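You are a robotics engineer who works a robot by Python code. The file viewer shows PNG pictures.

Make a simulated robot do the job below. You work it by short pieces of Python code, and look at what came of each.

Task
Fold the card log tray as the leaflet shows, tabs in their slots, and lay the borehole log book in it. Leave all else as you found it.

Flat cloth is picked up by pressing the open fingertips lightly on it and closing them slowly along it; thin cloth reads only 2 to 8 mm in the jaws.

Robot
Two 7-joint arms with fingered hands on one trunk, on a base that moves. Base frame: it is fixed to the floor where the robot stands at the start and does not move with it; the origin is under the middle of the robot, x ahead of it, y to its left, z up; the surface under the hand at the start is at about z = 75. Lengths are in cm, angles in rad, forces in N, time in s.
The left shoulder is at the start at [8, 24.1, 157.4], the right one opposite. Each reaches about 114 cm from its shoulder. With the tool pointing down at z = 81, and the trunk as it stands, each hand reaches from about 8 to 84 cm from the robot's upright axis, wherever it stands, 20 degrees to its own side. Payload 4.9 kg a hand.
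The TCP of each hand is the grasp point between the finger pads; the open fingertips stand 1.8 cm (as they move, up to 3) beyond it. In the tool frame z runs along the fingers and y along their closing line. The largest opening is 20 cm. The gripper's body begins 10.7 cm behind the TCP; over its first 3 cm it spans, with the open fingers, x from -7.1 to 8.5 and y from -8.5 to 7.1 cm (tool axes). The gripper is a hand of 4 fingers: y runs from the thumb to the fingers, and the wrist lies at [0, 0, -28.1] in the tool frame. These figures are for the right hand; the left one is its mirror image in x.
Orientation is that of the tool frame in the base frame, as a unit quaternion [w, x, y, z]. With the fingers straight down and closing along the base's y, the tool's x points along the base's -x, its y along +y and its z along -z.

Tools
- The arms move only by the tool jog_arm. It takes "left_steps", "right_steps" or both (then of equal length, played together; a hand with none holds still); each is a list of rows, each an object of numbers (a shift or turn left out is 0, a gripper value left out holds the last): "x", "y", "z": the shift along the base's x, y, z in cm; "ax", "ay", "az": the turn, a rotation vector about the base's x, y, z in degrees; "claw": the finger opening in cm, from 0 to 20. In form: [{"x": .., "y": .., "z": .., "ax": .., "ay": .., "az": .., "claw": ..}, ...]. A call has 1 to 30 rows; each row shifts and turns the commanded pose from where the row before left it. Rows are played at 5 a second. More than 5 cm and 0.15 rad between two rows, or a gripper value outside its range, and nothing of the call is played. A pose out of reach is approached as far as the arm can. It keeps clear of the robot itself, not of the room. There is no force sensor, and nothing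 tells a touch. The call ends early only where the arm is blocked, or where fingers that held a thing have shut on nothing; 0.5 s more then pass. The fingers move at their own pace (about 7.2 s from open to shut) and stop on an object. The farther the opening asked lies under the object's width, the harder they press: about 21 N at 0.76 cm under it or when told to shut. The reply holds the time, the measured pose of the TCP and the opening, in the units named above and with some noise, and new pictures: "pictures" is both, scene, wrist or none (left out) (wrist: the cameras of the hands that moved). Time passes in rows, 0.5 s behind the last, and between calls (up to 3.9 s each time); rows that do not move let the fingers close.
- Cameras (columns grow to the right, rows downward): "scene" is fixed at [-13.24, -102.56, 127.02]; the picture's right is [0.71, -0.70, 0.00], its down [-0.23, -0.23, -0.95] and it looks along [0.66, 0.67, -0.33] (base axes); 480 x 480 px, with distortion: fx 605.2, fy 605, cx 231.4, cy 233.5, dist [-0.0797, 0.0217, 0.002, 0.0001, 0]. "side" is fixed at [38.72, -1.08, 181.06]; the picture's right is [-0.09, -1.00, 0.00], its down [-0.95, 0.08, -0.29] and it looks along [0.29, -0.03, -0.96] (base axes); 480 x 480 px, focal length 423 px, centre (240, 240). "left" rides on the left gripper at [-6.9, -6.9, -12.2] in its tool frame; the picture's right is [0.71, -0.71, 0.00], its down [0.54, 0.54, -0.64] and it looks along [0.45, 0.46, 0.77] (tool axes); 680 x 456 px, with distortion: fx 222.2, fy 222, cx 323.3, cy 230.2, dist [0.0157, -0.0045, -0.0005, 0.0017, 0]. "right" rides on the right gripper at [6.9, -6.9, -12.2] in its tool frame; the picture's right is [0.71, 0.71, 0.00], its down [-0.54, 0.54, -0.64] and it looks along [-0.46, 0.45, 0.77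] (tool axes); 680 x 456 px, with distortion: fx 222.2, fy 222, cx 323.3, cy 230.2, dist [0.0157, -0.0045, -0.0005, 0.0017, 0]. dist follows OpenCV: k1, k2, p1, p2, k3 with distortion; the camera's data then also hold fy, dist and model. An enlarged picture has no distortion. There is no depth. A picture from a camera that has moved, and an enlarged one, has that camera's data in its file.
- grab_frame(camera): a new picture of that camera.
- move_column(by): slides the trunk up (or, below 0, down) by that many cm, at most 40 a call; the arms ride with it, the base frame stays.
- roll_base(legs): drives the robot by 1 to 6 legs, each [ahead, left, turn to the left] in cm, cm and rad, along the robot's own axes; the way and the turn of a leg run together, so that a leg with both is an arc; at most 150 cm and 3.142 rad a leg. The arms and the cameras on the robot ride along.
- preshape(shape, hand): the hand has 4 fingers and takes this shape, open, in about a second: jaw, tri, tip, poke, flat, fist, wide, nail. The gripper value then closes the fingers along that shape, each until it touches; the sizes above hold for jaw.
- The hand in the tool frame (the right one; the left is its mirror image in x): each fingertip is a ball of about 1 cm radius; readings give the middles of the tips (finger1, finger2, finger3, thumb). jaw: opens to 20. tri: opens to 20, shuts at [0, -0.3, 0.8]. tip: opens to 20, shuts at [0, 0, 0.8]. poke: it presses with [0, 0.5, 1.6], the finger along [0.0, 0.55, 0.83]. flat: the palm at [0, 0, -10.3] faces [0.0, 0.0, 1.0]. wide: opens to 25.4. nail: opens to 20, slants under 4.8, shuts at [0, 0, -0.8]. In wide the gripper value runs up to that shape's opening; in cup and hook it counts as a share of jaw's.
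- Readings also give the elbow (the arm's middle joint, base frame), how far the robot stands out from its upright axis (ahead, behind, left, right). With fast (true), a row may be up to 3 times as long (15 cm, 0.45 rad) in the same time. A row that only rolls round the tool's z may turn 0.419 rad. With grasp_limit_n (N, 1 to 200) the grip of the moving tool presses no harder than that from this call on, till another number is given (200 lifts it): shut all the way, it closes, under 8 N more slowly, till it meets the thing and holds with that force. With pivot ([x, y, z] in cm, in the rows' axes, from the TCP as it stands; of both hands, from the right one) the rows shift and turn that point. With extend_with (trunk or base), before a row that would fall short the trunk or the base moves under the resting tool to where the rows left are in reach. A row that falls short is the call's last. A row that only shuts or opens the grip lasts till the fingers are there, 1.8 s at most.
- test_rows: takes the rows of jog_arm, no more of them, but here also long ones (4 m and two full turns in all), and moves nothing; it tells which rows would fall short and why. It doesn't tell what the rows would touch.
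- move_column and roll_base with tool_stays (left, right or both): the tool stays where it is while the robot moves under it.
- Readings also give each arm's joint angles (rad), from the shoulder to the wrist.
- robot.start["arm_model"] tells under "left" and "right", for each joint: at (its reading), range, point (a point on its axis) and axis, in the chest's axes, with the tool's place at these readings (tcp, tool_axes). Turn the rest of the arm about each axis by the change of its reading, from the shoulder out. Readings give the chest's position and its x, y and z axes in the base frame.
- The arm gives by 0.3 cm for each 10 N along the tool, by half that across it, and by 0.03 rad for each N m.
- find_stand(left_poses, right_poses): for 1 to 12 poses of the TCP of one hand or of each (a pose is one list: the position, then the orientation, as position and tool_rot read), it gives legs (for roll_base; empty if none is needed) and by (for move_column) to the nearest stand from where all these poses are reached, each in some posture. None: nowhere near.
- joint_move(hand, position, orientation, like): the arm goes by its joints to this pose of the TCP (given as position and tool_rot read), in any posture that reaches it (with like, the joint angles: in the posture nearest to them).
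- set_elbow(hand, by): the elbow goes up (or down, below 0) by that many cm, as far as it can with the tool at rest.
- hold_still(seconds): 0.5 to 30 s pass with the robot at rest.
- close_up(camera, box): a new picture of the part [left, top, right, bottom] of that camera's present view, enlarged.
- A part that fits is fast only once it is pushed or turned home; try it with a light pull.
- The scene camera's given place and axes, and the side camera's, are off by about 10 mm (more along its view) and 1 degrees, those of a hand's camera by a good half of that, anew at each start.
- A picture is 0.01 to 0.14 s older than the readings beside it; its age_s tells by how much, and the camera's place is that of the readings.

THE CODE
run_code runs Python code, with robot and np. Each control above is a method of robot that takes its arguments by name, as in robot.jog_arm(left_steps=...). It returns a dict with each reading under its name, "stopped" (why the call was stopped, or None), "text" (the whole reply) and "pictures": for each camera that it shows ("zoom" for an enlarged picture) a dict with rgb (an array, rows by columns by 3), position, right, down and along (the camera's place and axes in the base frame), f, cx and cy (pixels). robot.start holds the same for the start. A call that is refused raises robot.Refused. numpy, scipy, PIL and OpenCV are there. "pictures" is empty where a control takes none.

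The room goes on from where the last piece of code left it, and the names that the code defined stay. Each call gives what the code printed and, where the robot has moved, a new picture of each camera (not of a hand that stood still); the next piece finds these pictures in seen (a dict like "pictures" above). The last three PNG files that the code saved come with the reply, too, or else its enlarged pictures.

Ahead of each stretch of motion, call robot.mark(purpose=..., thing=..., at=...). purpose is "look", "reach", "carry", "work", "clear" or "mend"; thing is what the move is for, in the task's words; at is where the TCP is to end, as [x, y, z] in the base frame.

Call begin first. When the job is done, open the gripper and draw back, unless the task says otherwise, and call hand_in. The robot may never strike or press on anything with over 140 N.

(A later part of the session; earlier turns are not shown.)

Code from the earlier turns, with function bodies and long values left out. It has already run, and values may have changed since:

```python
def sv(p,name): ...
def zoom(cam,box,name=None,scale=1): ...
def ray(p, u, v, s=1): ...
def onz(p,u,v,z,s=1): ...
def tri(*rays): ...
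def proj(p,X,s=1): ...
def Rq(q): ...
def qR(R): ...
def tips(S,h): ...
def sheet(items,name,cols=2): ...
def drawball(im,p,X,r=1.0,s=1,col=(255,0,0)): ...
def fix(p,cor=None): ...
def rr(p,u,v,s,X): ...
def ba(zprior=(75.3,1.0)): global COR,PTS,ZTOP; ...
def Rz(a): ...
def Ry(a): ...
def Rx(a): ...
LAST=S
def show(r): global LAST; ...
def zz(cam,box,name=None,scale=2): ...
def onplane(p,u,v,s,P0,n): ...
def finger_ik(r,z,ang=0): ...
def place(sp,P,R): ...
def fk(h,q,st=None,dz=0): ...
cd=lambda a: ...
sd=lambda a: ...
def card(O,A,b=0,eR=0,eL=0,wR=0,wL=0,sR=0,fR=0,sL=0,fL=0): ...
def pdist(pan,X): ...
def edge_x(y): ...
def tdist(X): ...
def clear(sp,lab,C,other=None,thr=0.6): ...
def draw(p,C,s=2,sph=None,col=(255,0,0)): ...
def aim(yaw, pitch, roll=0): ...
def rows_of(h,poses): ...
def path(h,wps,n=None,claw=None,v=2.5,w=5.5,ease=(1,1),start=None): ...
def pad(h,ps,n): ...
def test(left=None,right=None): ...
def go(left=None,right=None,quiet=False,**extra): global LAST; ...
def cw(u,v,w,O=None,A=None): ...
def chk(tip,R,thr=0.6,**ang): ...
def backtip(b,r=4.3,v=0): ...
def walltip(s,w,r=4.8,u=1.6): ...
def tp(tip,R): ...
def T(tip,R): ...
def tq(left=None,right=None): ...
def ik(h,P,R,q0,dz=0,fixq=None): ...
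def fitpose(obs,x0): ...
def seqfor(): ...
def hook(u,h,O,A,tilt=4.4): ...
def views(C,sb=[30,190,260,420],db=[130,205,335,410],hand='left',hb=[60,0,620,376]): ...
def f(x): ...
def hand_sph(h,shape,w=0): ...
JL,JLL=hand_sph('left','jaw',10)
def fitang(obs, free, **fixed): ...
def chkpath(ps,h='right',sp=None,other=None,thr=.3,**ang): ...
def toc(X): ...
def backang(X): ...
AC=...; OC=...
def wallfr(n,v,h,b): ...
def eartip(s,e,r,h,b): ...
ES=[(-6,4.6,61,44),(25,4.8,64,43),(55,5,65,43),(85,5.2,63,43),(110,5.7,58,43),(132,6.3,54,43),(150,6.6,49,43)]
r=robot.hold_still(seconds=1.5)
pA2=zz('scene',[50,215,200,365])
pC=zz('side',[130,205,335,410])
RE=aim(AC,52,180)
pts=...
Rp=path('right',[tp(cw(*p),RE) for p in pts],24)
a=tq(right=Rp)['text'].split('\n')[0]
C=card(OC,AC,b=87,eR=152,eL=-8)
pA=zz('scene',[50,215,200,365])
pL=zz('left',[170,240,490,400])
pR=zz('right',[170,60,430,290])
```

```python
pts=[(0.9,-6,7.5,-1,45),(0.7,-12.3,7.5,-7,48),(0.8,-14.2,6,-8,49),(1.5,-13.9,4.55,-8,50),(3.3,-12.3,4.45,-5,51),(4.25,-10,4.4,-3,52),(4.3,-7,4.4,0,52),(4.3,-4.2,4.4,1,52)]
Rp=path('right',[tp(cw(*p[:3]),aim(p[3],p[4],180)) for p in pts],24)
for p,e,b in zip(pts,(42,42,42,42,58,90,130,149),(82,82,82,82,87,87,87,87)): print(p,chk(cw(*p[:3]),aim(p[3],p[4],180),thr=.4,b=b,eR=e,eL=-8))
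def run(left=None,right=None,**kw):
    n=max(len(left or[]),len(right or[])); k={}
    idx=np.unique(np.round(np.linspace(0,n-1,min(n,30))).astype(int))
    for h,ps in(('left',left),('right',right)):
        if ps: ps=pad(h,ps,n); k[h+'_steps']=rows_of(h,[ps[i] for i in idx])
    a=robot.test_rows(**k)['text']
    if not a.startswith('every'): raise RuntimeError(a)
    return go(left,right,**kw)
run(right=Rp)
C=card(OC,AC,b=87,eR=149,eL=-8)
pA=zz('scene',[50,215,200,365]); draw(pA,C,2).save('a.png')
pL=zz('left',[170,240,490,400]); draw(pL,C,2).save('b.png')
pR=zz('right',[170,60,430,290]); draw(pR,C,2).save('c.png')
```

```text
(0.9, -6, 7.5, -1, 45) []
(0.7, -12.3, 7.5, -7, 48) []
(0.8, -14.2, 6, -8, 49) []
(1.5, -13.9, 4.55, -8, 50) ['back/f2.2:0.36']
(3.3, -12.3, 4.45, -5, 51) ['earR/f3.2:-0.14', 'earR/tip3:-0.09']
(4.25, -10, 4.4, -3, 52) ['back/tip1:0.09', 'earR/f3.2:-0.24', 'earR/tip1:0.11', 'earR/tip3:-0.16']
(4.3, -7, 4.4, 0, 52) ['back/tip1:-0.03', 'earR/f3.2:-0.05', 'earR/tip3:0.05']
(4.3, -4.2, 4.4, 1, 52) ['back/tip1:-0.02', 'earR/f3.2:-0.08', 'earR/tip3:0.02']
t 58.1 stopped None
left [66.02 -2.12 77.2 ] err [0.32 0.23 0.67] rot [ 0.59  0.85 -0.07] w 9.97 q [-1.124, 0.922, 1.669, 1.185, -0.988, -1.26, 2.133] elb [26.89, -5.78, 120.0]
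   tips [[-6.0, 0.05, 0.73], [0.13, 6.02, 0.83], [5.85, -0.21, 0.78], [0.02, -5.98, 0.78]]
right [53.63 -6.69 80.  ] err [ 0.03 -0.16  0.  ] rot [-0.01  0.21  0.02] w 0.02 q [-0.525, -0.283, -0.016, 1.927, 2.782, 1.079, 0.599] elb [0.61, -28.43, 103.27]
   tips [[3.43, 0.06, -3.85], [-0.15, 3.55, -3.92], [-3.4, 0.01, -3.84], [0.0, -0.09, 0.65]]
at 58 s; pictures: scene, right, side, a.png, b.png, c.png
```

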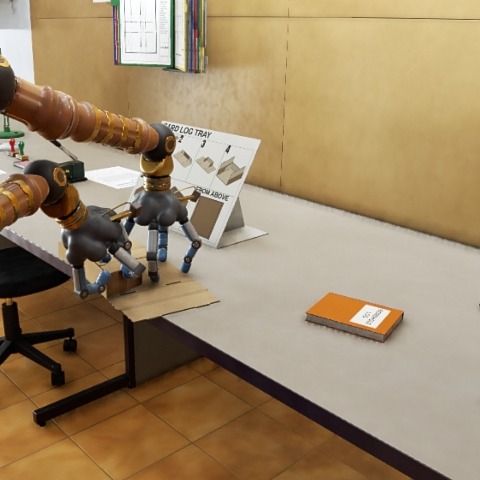

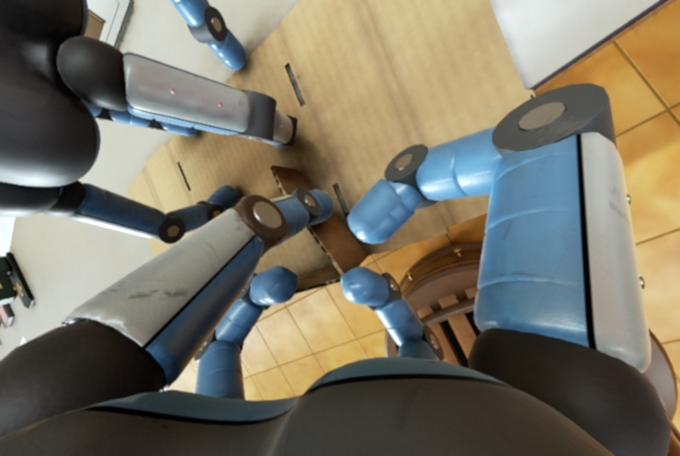

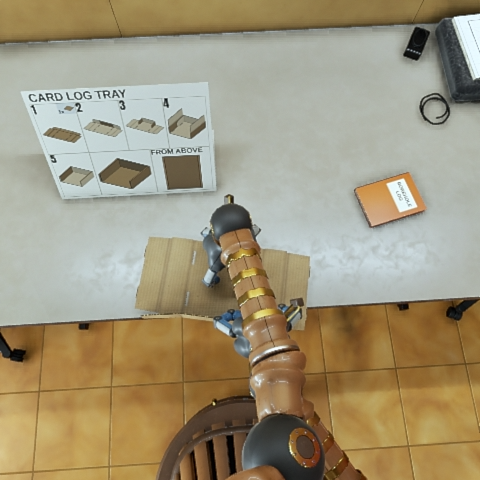

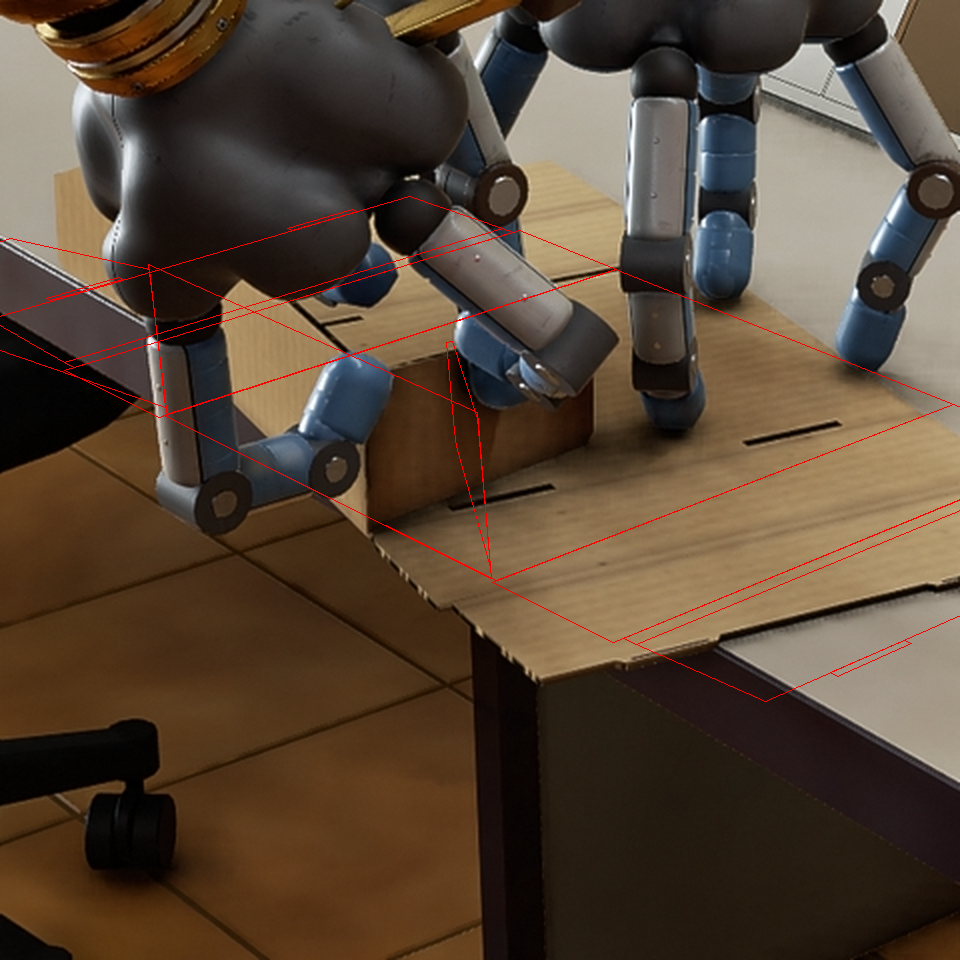

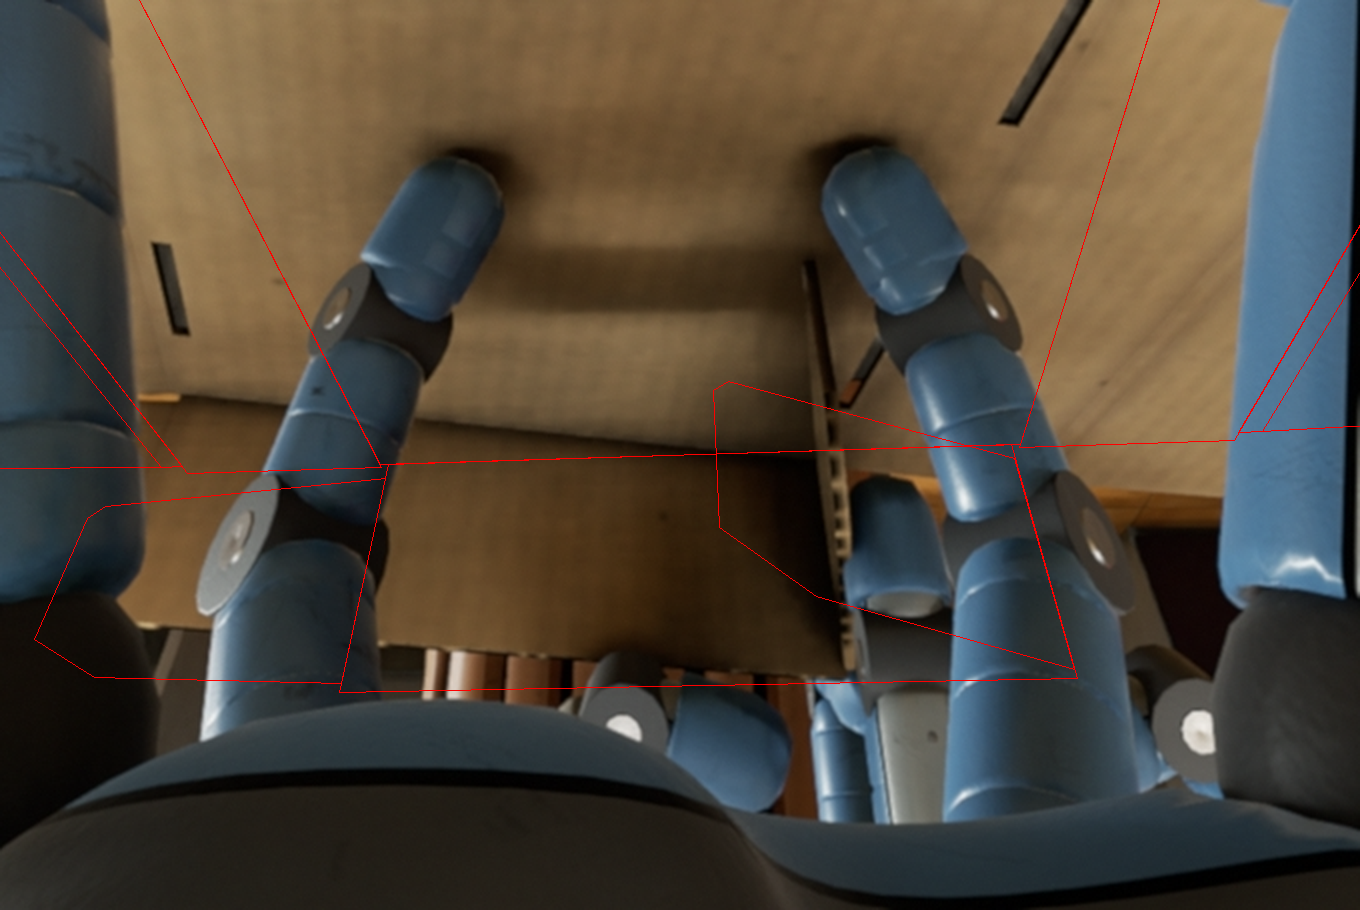

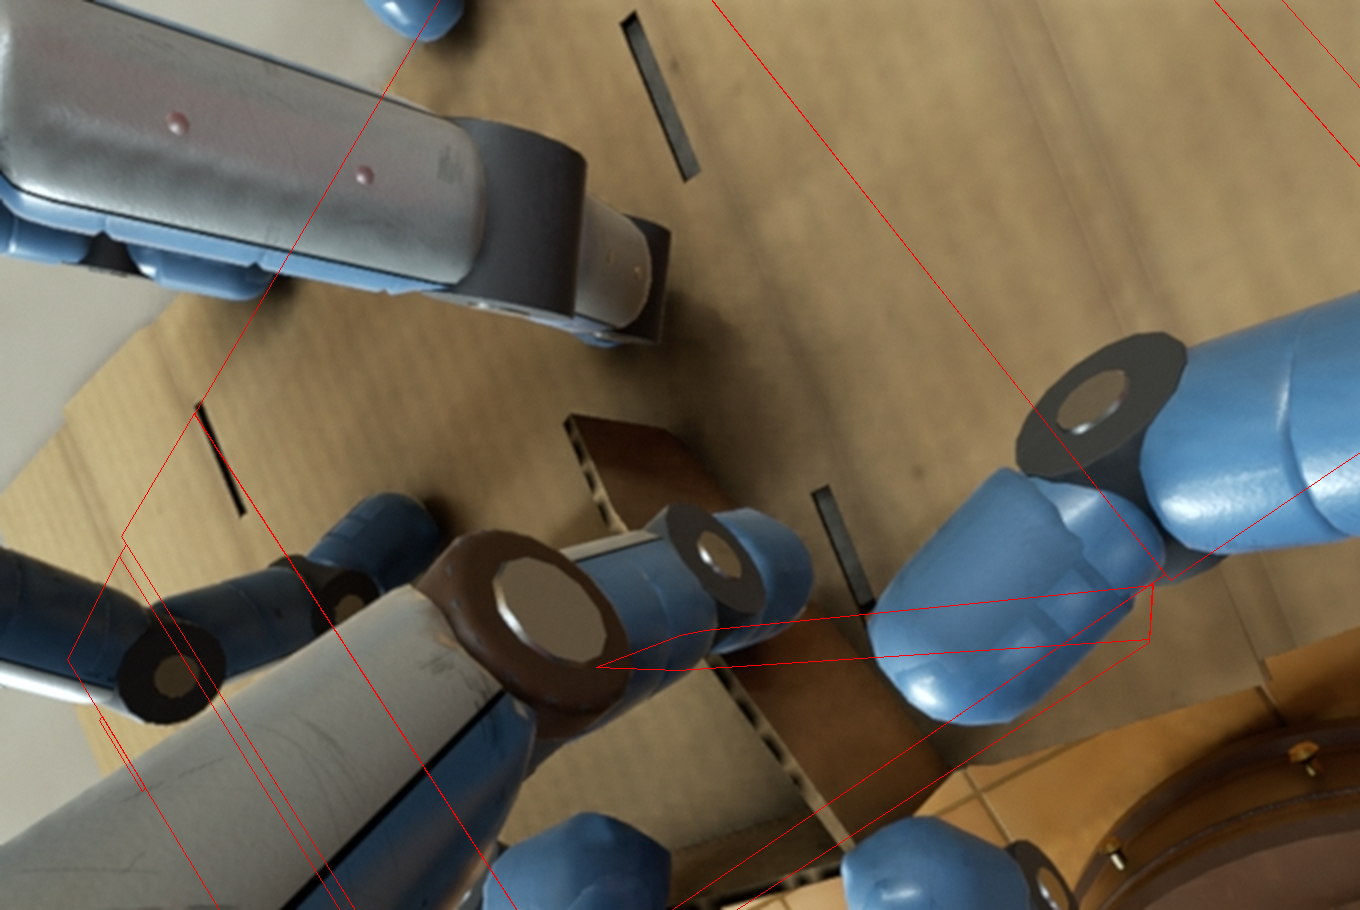

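```python
pC=zz('side',[120,195,335,410]); draw(pC,None,2).save('c.png')
o=[(pA,540,679,2,.7,-21.35),(pA,451,507,2,3.03,-8.66),(pA,553,486,2,6.68,-8.66),(pA,744,443,2,13.82,-8.66),(pA,840,423,2,17.45,-8.66),(pL,160,243,2,6.68,8.66),(pL,181,334,2,3.03,8.66),(pL,1008,124,2,13.82,-8.66)]
OC,AC=fitpose(o,[50,1,-10])
an=fitang([(pL,810,260,2,'earR',9.65,.75),(pR,567,420,2,'earR',9.65,4.05),(pL,850,676,2,'back',-9,5.8),(pA,594,434,2,'earR',9.65,.75),(pA,54,174,2,'earL',9.65,4.05)],dict(b=88,eR=110,eL=-8))
draw(pC,card(OC,AC,**an),2).save('c.png'); draw(pA,card(OC,AC,**an),2).save('a.png')
print([toc(x) for x in tips(LAST,'left')]); print([toc(x) for x in tips(LAST,'right')])
```

```text
fit [ 51.1    2.61 -12.75] rms 0.03849012654619892
{'b': 92.32, 'eR': 109.19, 'eL': -11.56} rms 0.088
[array([18.94,  3.67,  1.52]), array([10.55,  1.98,  1.4 ]), array([12.47, -6.26,  1.37]), array([20.53, -4.7 ,  1.39])]
[array([  3.  , -12.41,   8.01]), array([-0.57, -9.6 ,  5.92]), array([ 1.42, -5.77,  8.03]), array([ 4.98, -8.4 ,  4.54])]
at 58 s; pictures: c.png, a.png
```

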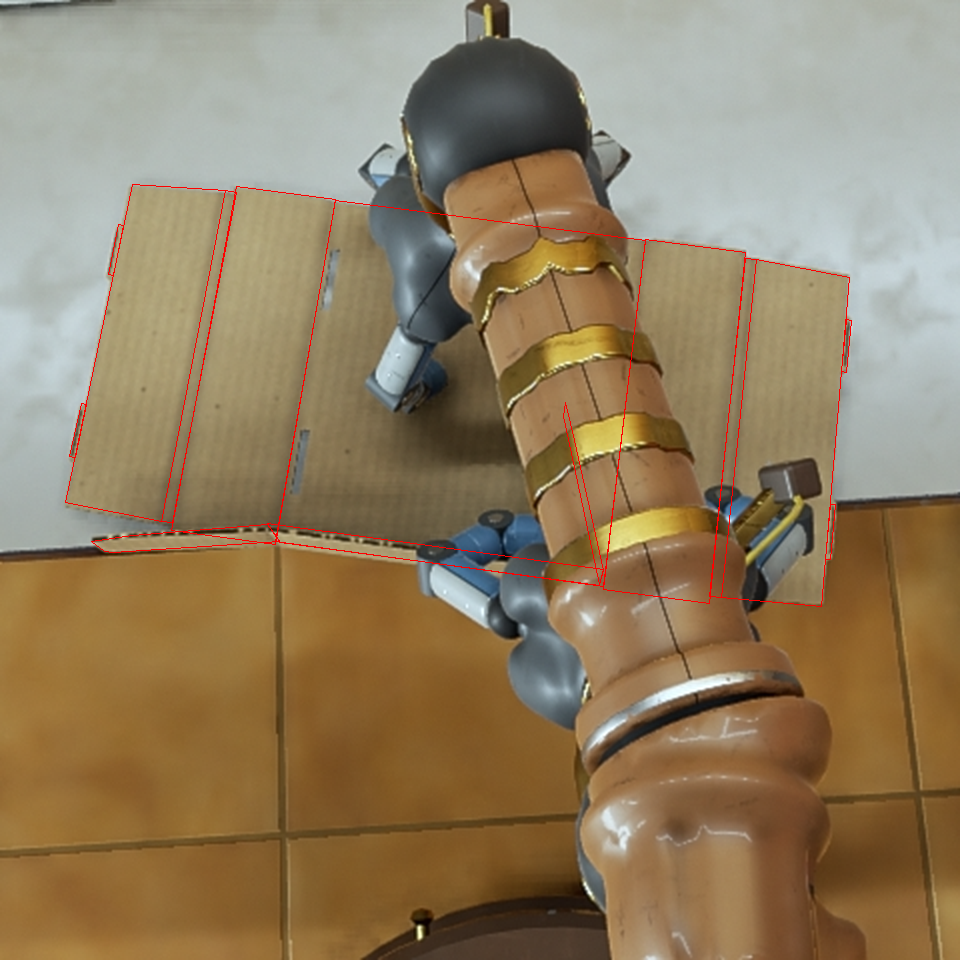

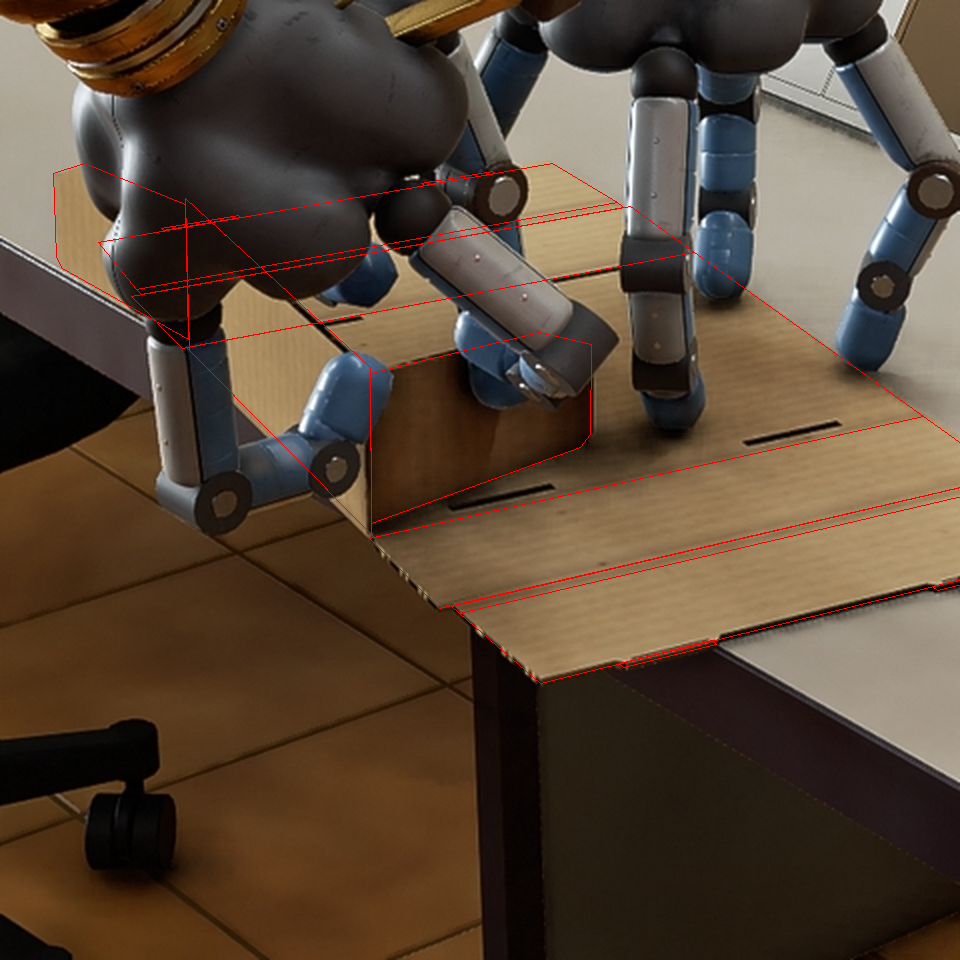

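```python
HOLD=place(JL,np.array(LAST['left_position']),Rq(LAST['left_tool_rot']))
pts=[(3.6,-8.7,4.4,0,56),(3.1,-7.8,4.3,-2,60),(3.3,-6.6,4.3,-4,60),(3.3,-5.7,4.3,-5,60)]
for p,e in zip(pts,(112,130,140,148)): print(p,chk(cw(*p[:3]),aim(p[3],p[4],180),thr=.7,b=80,eR=e,eL=-8))
Rp=path('right',[tp(cw(*p[:3]),aim(p[3],p[4],180)) for p in pts],8)
robot.mark(purpose='work',thing='card log tray: crease the right ear',at=Rp[-1][0].round(1).tolist())
run(right=Rp)
def three(C,sb=[40,205,200,365],lb=[130,220,490,400],third='right',rb=[170,60,430,290],db=[120,195,335,410]):
    global pA,pL,pR,pC
    pA=zz('scene',sb); draw(pA,C,2).save('a.png')
    pL=zz('left',lb); draw(pL,C,2).save('b.png')
    if third=='right': pR=zz('right',rb); draw(pR,C,2).save('c.png')
    else: pC=zz('side',db); draw(pC,C,2).save('c.png')
three(card(OC,AC,b=82,eR=148,eL=-10))
```

```text
(3.6, -8.7, 4.4, 0, 56) ['back/f1.2:0.52', 'back/f2.2:0.59', 'back/tip1:0.19', 'earR/f1.2:0.53', 'earR/f3.2:0.07', 'earR/tip1:0.29', 'earR/tip3:0.10']
(3.1, -7.8, 4.3, -2, 60) ['back/f1.2:0.61', 'back/f2.2:0.57', 'back/tip1:0.31', 'earR/f1.2:0.66', 'earR/f3.2:0.25', 'earR/tip1:0.46', 'earR/tip3:0.21']
(3.3, -6.6, 4.3, -4, 60) ['back/f1.2:0.44', 'back/tip1:0.17', 'earR/f3.2:0.23', 'earR/tip3:0.16']
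(3.3, -5.7, 4.3, -5, 60) ['back/f1.2:0.46', 'back/tip1:0.18', 'earR/f3.2:0.34', 'earR/tip3:0.26']
t 60.2 stopped None
left [65.87 -2.12 77.23] err [0.17 0.23 0.7 ] rot [0.12 0.79 0.07] w 10.1 q [-1.126, 0.923, 1.674, 1.189, -0.979, -1.26, 2.133] elb [26.96, -5.84, 119.94]
   tips [[-6.0, 0.05, 0.73], [-0.01, 5.86, 0.86], [6.13, -0.02, 0.82], [0.02, -5.98, 0.78]]
right [52.66 -3.75 79.93] err [ 0.04 -0.11 -0.04] rot [ 0.17 -0.11  0.27] w 0.02 q [-0.52, -0.188, -0.082, 1.895, 2.791, 1.297, 0.703] elb [4.06, -25.82, 102.84]
   tips [[3.43, 0.06, -3.85], [0.04, 3.44, -3.91], [-3.4, 0.01, -3.84], [0.0, 0.08, 0.84]]
at 60 s; pictures: scene, right, side, a.png, b.png, c.png
```

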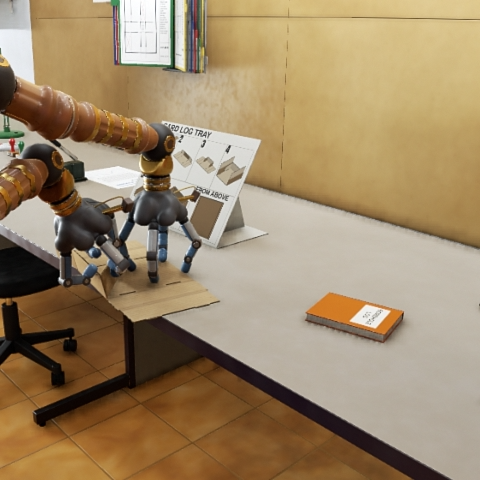

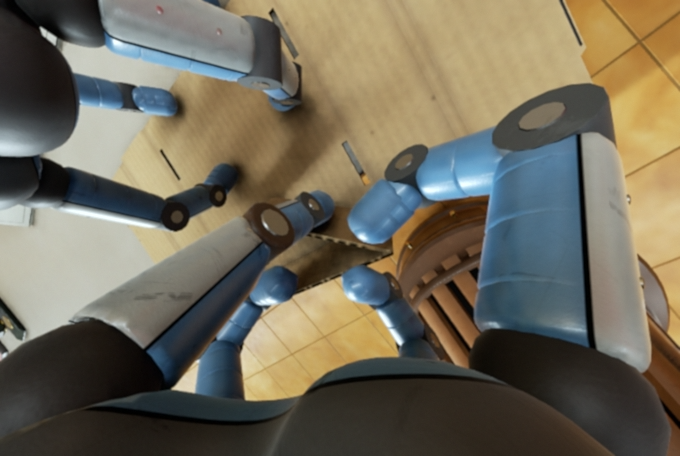

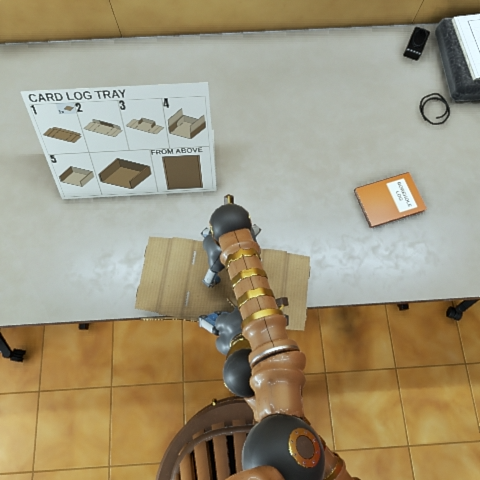

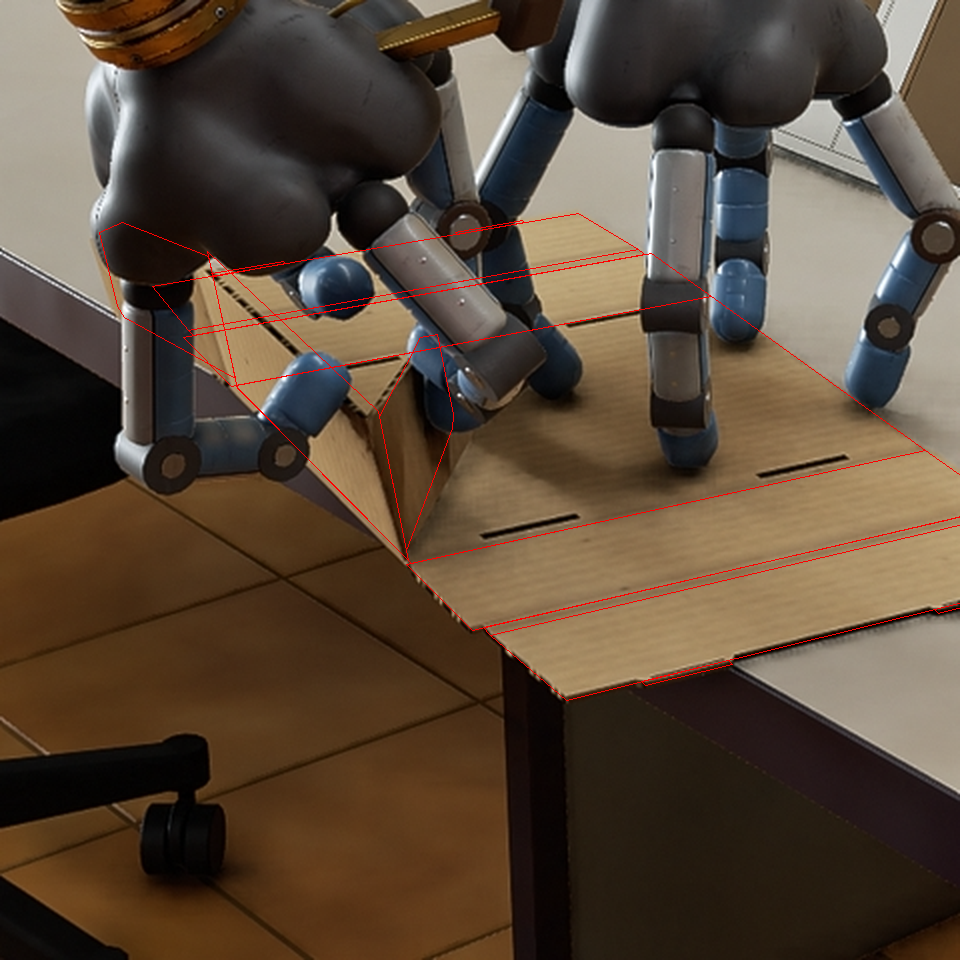

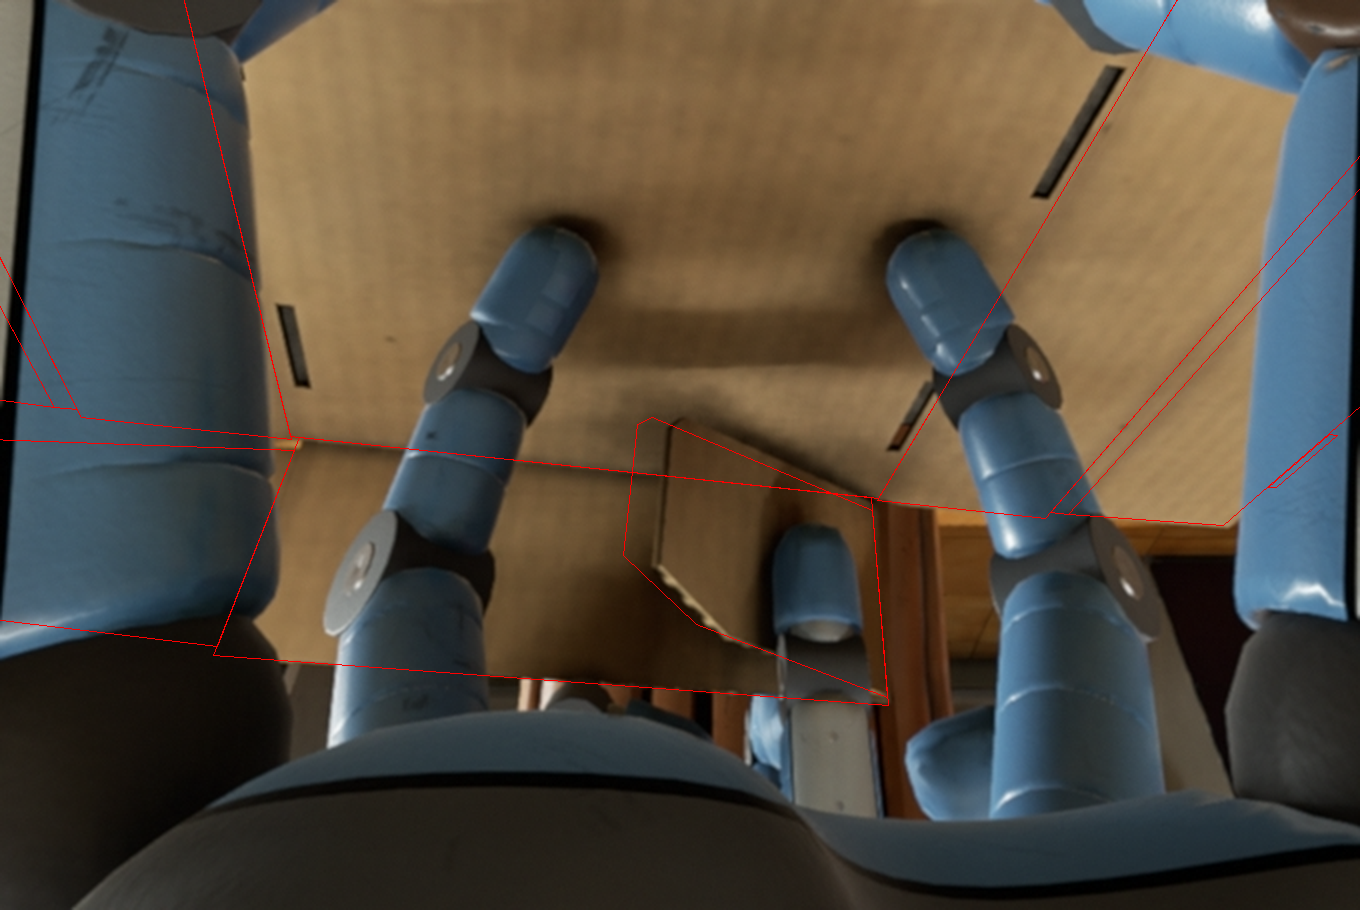

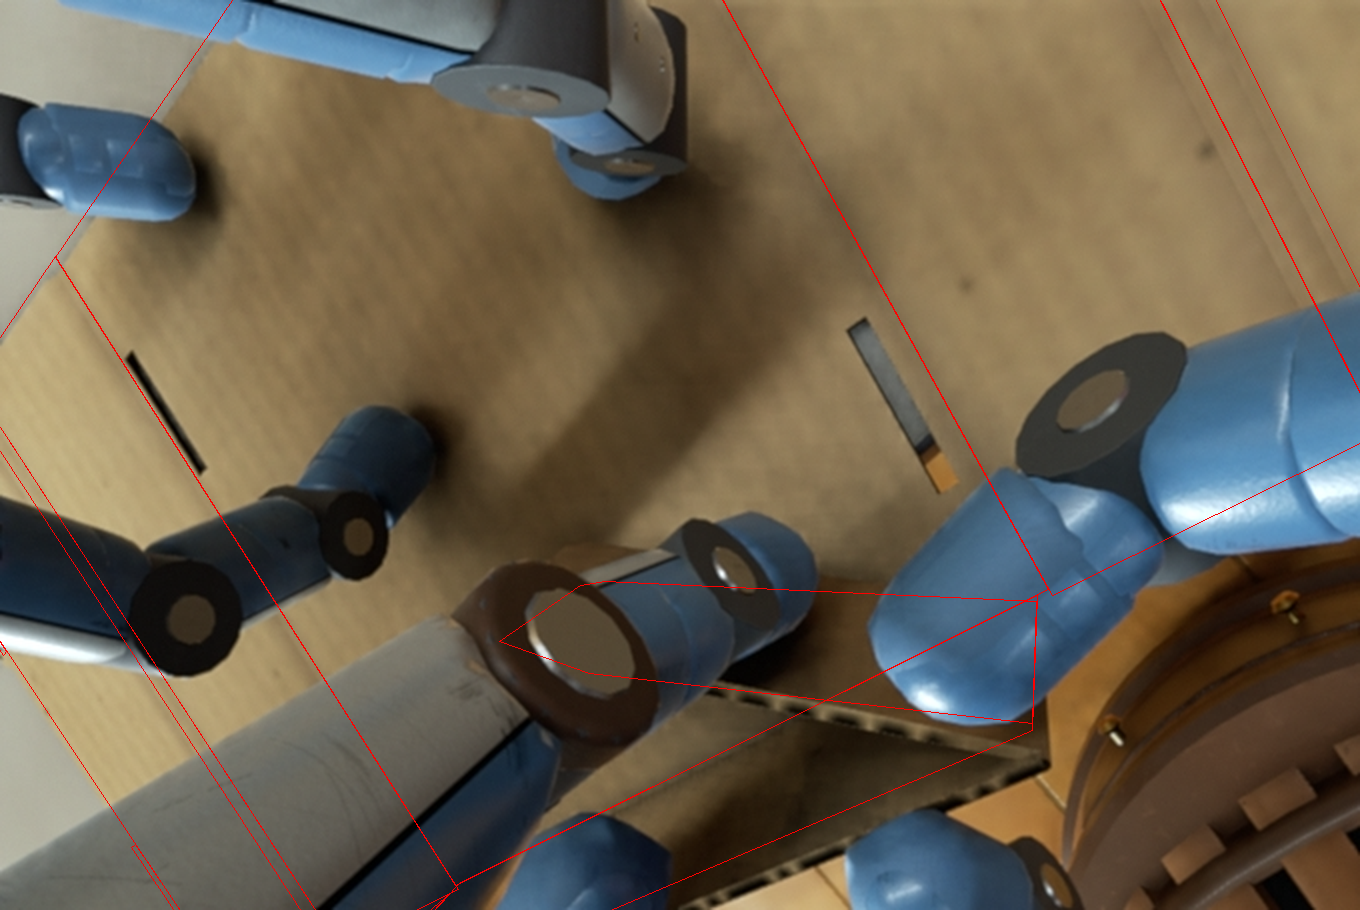

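```python
pts=[(3.7,-8,4.3,-4,59),(4.0,-10.2,4.4,-4,57),(3.9,-11.8,5,-5,55),(3.3,-11.6,7.7,-5,54),(1,-3,7.9,0,53),(-2.6,9,7.4,3,52),(-3.6,13.3,4.5,3,52)]
Rp=path('right',[tp(cw(*p[:3]),aim(p[3],p[4],180)) for p in pts[:4]],10,ease=(1,0))
Rp+=path('right',[tp(cw(*p[:3]),aim(p[3],p[4],180)) for p in pts[4:]],14,start=Rp[-1])
chkpath(Rp[8:],b=82,eR=75,eL=-10)
robot.mark(purpose='reach',thing='card log tray: left ear',at=Rp[-1][0].round(1).tolist())
run(right=Rp)
three(card(OC,AC,b=82,eR=75,eL=-10),third='side')
pts=[(-1.2,13.8,4.4,3,53),(1.5,13.4,4.4,2,55),(3.0,11.8,4.35,0,58),(3.4,10,4.3,-2,60),(3.4,7.6,4.3,-4,60),(3.3,5.6,4.3,-5,60)]
for p,e in zip(pts,(0,32,62,92,130,148)): print(p,chk(cw(*p[:3]),aim(p[3],p[4],180),thr=.7,b=84,eL=e,eR=75))
print(tq(right=path('right',[tp(cw(*p[:3]),aim(p[3],p[4],180)) for p in pts],16))['text'])
```

```text
Traceback (most recent call last):
  File "code38", line 6, in <module>
    run(right=Rp)
    ~~~^^^^^^^^^^
  File "code35", line 10, in run
    if not a.startswith('every'): raise RuntimeError(a)
                                  ^^^^^^^^^^^^^^^^^^^^^
RuntimeError: right hand would fall short: row 10, 11 (row 10: the arm would meet the other arm; short by 0.5 cm and 0.0 rad; another posture of the arm reaches the last pose; with extend_with the robot looks for a place from which the rows are in reach)
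right fingertips at the last pose, as now bent (base frame): [[47.8, 12.8, 83.1], [44.9, 16.0, 81.0], [47.4, 19.6, 83.1], [50.5, 16.3, 79.4]]
at 60 s; pictures: scene, side
```

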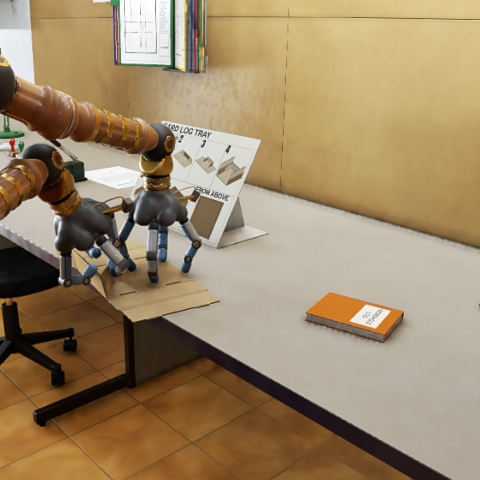

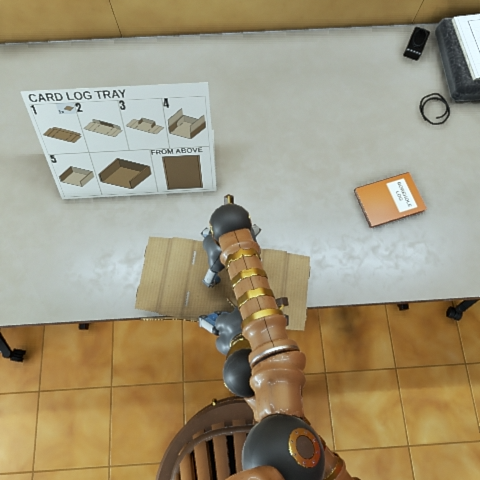

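```python
pts=[(3.5,-8,4.3,-4,58),(3.7,-10.2,4.4,-4,55),(3.5,-11.8,5,-5,51),(3.0,-11.6,7.7,-5,46),(1,-3,7.8,0,44),(-2.6,9,7.4,3,46),(-3.6,13.3,4.5,3,50)]
Rp=path('right',[tp(cw(*p[:3]),aim(p[3],p[4],180)) for p in pts[:4]],10,ease=(1,0))
Rp+=path('right',[tp(cw(*p[:3]),aim(p[3],p[4],180)) for p in pts[4:]],14,start=Rp[-1])
chkpath(Rp[7:],b=82,eR=75,eL=-10)
run(right=Rp)
three(card(OC,AC,b=82,eR=75,eL=-10),third='side')
pts=[(-1.2,13.8,4.4,3,53),(1.5,13.4,4.4,2,55),(3.0,11.8,4.35,0,58),(3.4,10,4.3,-2,60),(3.4,7.6,4.3,-4,60),(3.3,5.6,4.3,-5,60)]
for p,e in zip(pts,(0,32,62,92,130,148)): print(p,chk(cw(*p[:3]),aim(p[3],p[4],180),thr=.7,b=84,eL=e,eR=75))
print(tq(right=path('right',[tp(cw(*p[:3]),aim(p[3],p[4],180)) for p in pts],16))['text'])
```

```text
t 65.3 stopped None
left [65.91 -2.29 77.3 ] err [0.21 0.06 0.77] rot [ 0.06  0.64 -0.44] w 9.99 q [-1.127, 0.922, 1.672, 1.189, -0.979, -1.26, 2.128] elb [26.7, -5.86, 120.09]
   tips [[-6.0, 0.05, 0.73], [-0.01, 5.86, 0.86], [5.96, 0.04, 0.74], [0.02, -5.98, 0.78]]
right [49.96 16.11 80.1 ] err [-0.01 -0.23  0.02] rot [-0.03 -0.31  0.18] w 0.02 q [-0.646, 0.009, -0.386, 1.635, 2.543, 1.26, 1.054] elb [10.28, -20.13, 102.71]
   tips [[3.43, 0.06, -3.85], [0.04, 3.44, -3.91], [-3.4, 0.01, -3.84], [0.0, 0.08, 0.84]]
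(-1.2, 13.8, 4.4, 3, 53) ['back/f0.2:0.63', 'earL/f3.2:-0.23', 'earL/tip3:-0.14']
(1.5, 13.4, 4.4, 2, 55) ['back/f0.2:0.68', 'earL/f3.2:-0.37', 'earL/tip3:-0.26']
(3.0, 11.8, 4.35, 0, 58) ['earL/f3.2:-0.34', 'earL/tip3:-0.18']
(3.4, 10, 4.3, -2, 60) ['back/tip1:0.38', 'earL/f3.2:-0.14', 'earL/tip1:0.49', 'earL/tip3:-0.05']
(3.4, 7.6, 4.3, -4, 60) ['back/tip1:0.40', 'earL/f3.2:0.06', 'earL/tip3:0.05']
(3.3, 5.6, 4.3, -5, 60) ['back/tip1:0.51', 'earL/f3.2:0.01', 'earL/tip3:-0.03']
every row is in reach
right fingertips at the last pose, as now bent (base frame): [[52.9, 4.1, 83.3], [50.3, 7.7, 81.6], [53.5, 10.8, 83.3], [55.6, 7.2, 79.2]]
at 65 s; pictures: scene, right, side, a.png, b.png, c.png
```

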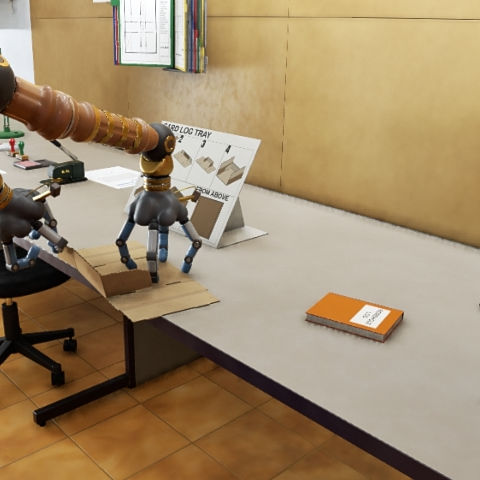

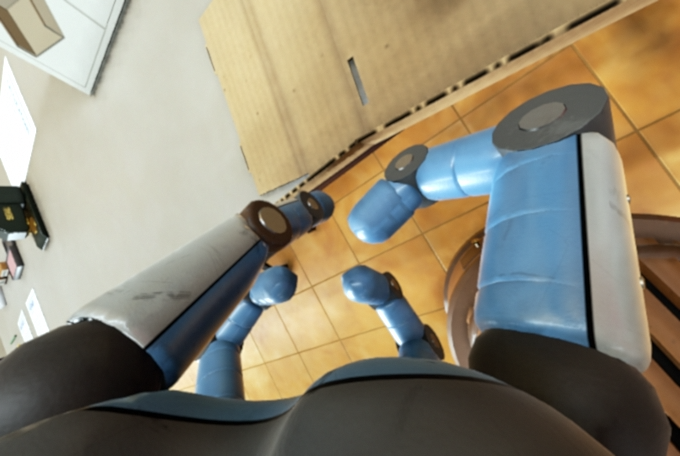

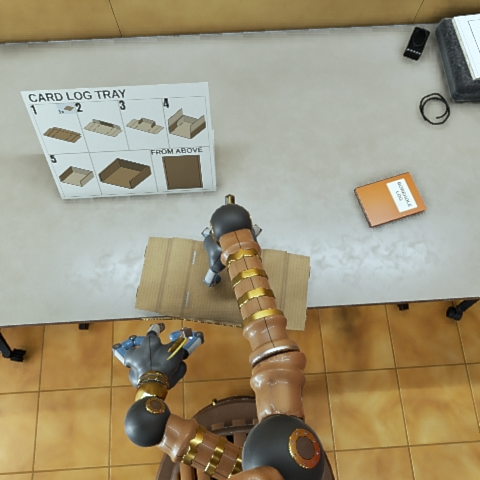

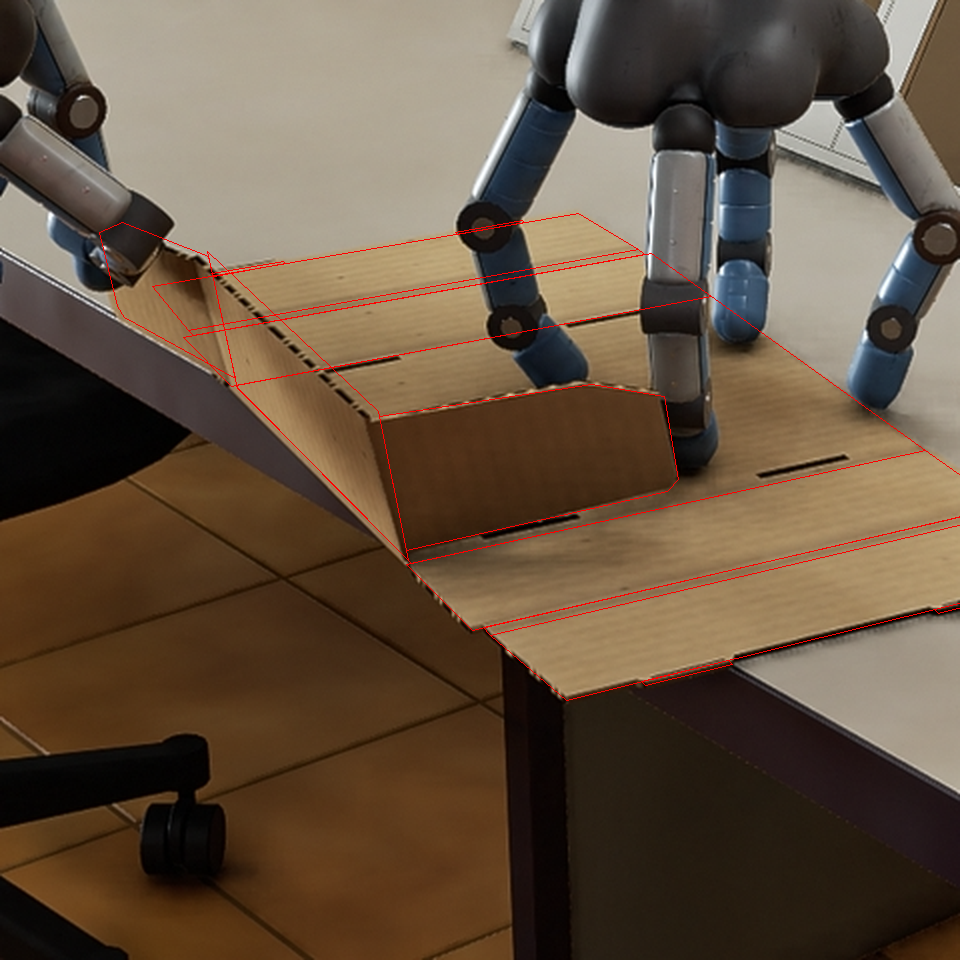

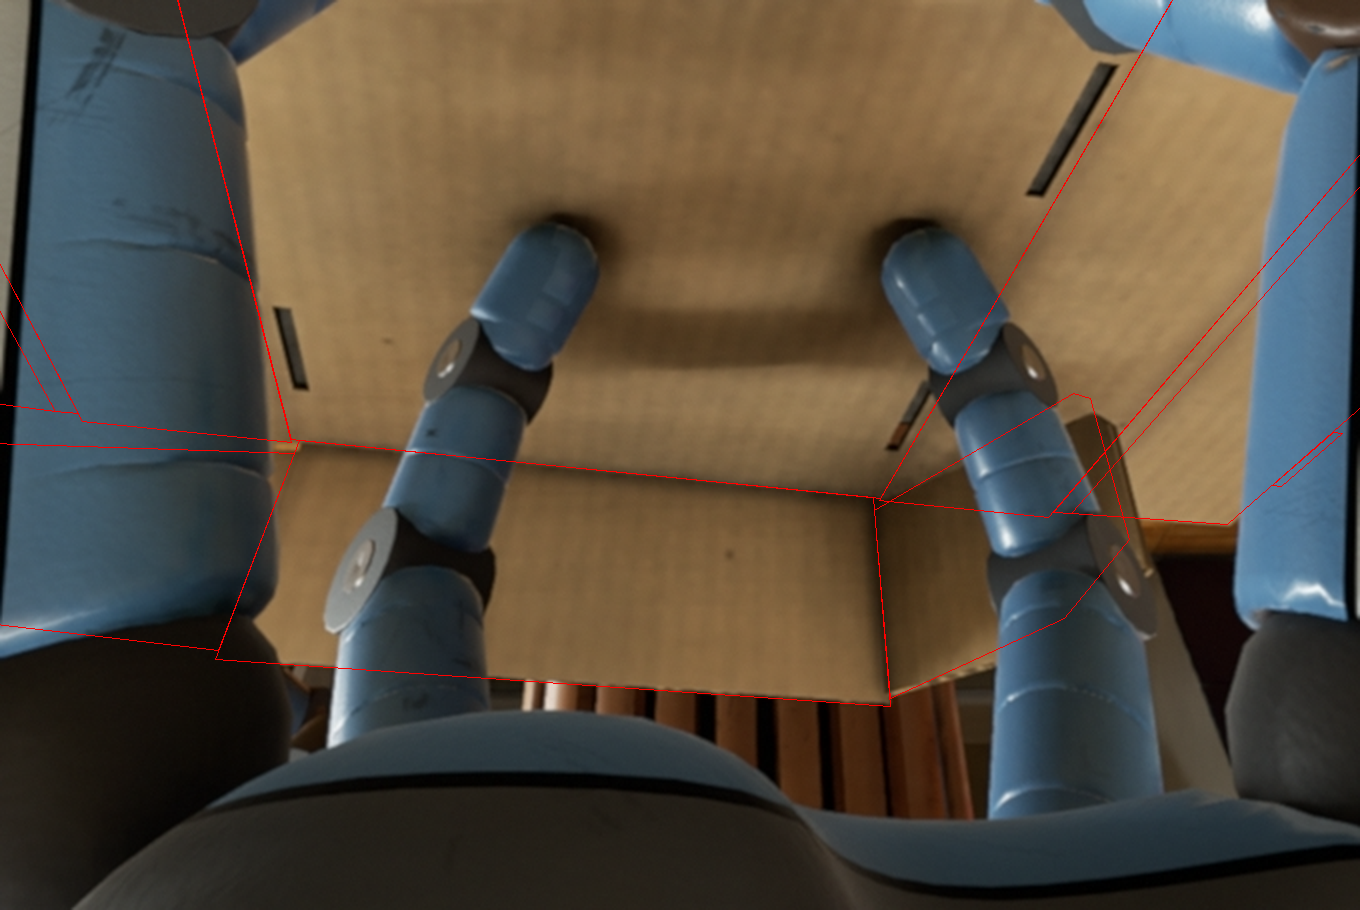

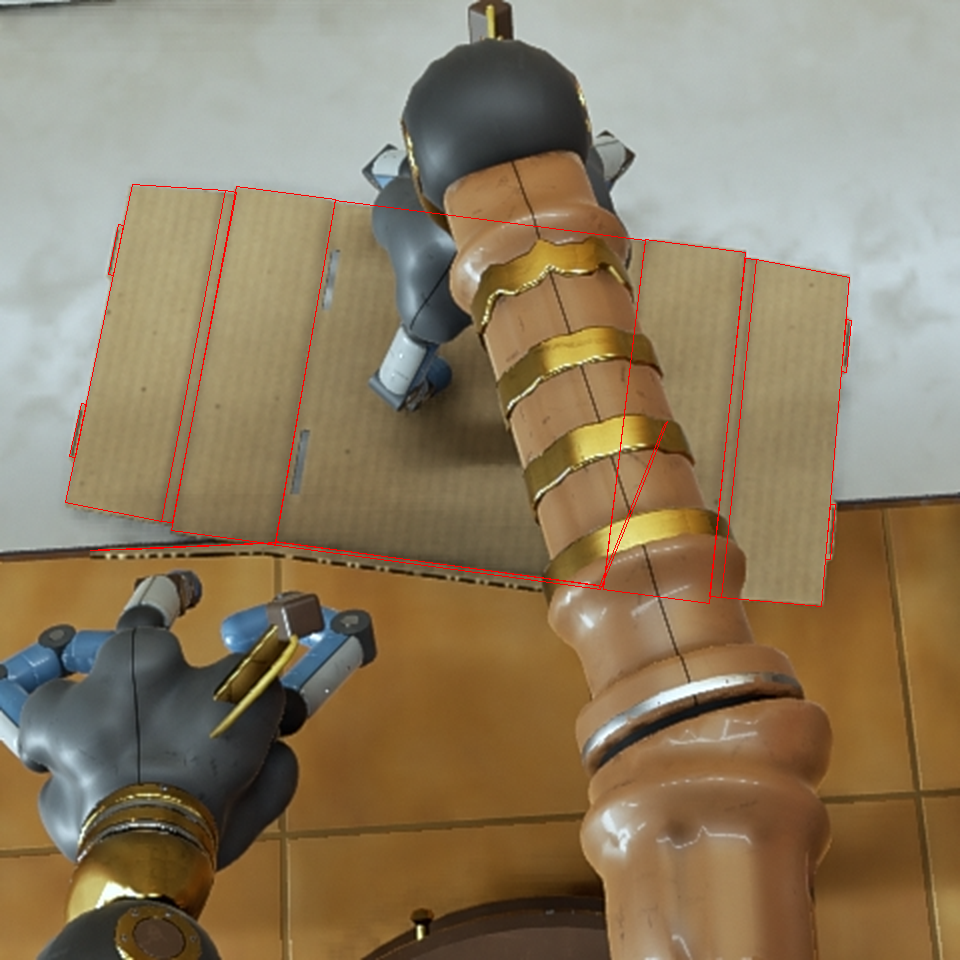

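```python
Rp=path('right',[tp(cw(*p[:3]),aim(p[3],p[4],180)) for p in pts],16)
robot.mark(purpose='work',thing='card log tray: fold the left ear in',at=Rp[-1][0].round(1).tolist())
run(right=Rp)
three(card(OC,AC,b=82,eR=72,eL=143),third='side')
```

```text
t 68.8 stopped None
left [65.91 -2.33 77.23] err [0.21 0.02 0.7 ] rot [ 0.04  1.   -0.08] w 10.08 q [-1.127, 0.922, 1.672, 1.187, -0.983, -1.262, 2.131] elb [26.7, -5.86, 120.09]
   tips [[-6.0, 0.05, 0.73], [0.01, 6.09, 0.73], [5.96, 0.04, 0.74], [0.02, -5.98, 0.78]]
right [55.2   7.42 79.91] err [ 0.09  0.04 -0.06] rot [ 0.11 -0.36  0.17] w 0.02 q [-0.52, 0.016, -0.265, 1.689, 2.74, 1.36, 0.887] elb [11.87, -20.71, 102.92]
   tips [[3.43, 0.06, -3.85], [0.04, 3.44, -3.91], [-3.4, 0.01, -3.84], [0.0, 0.08, 0.84]]
at 69 s; pictures: scene, right, side, a.png, b.png, c.png
```

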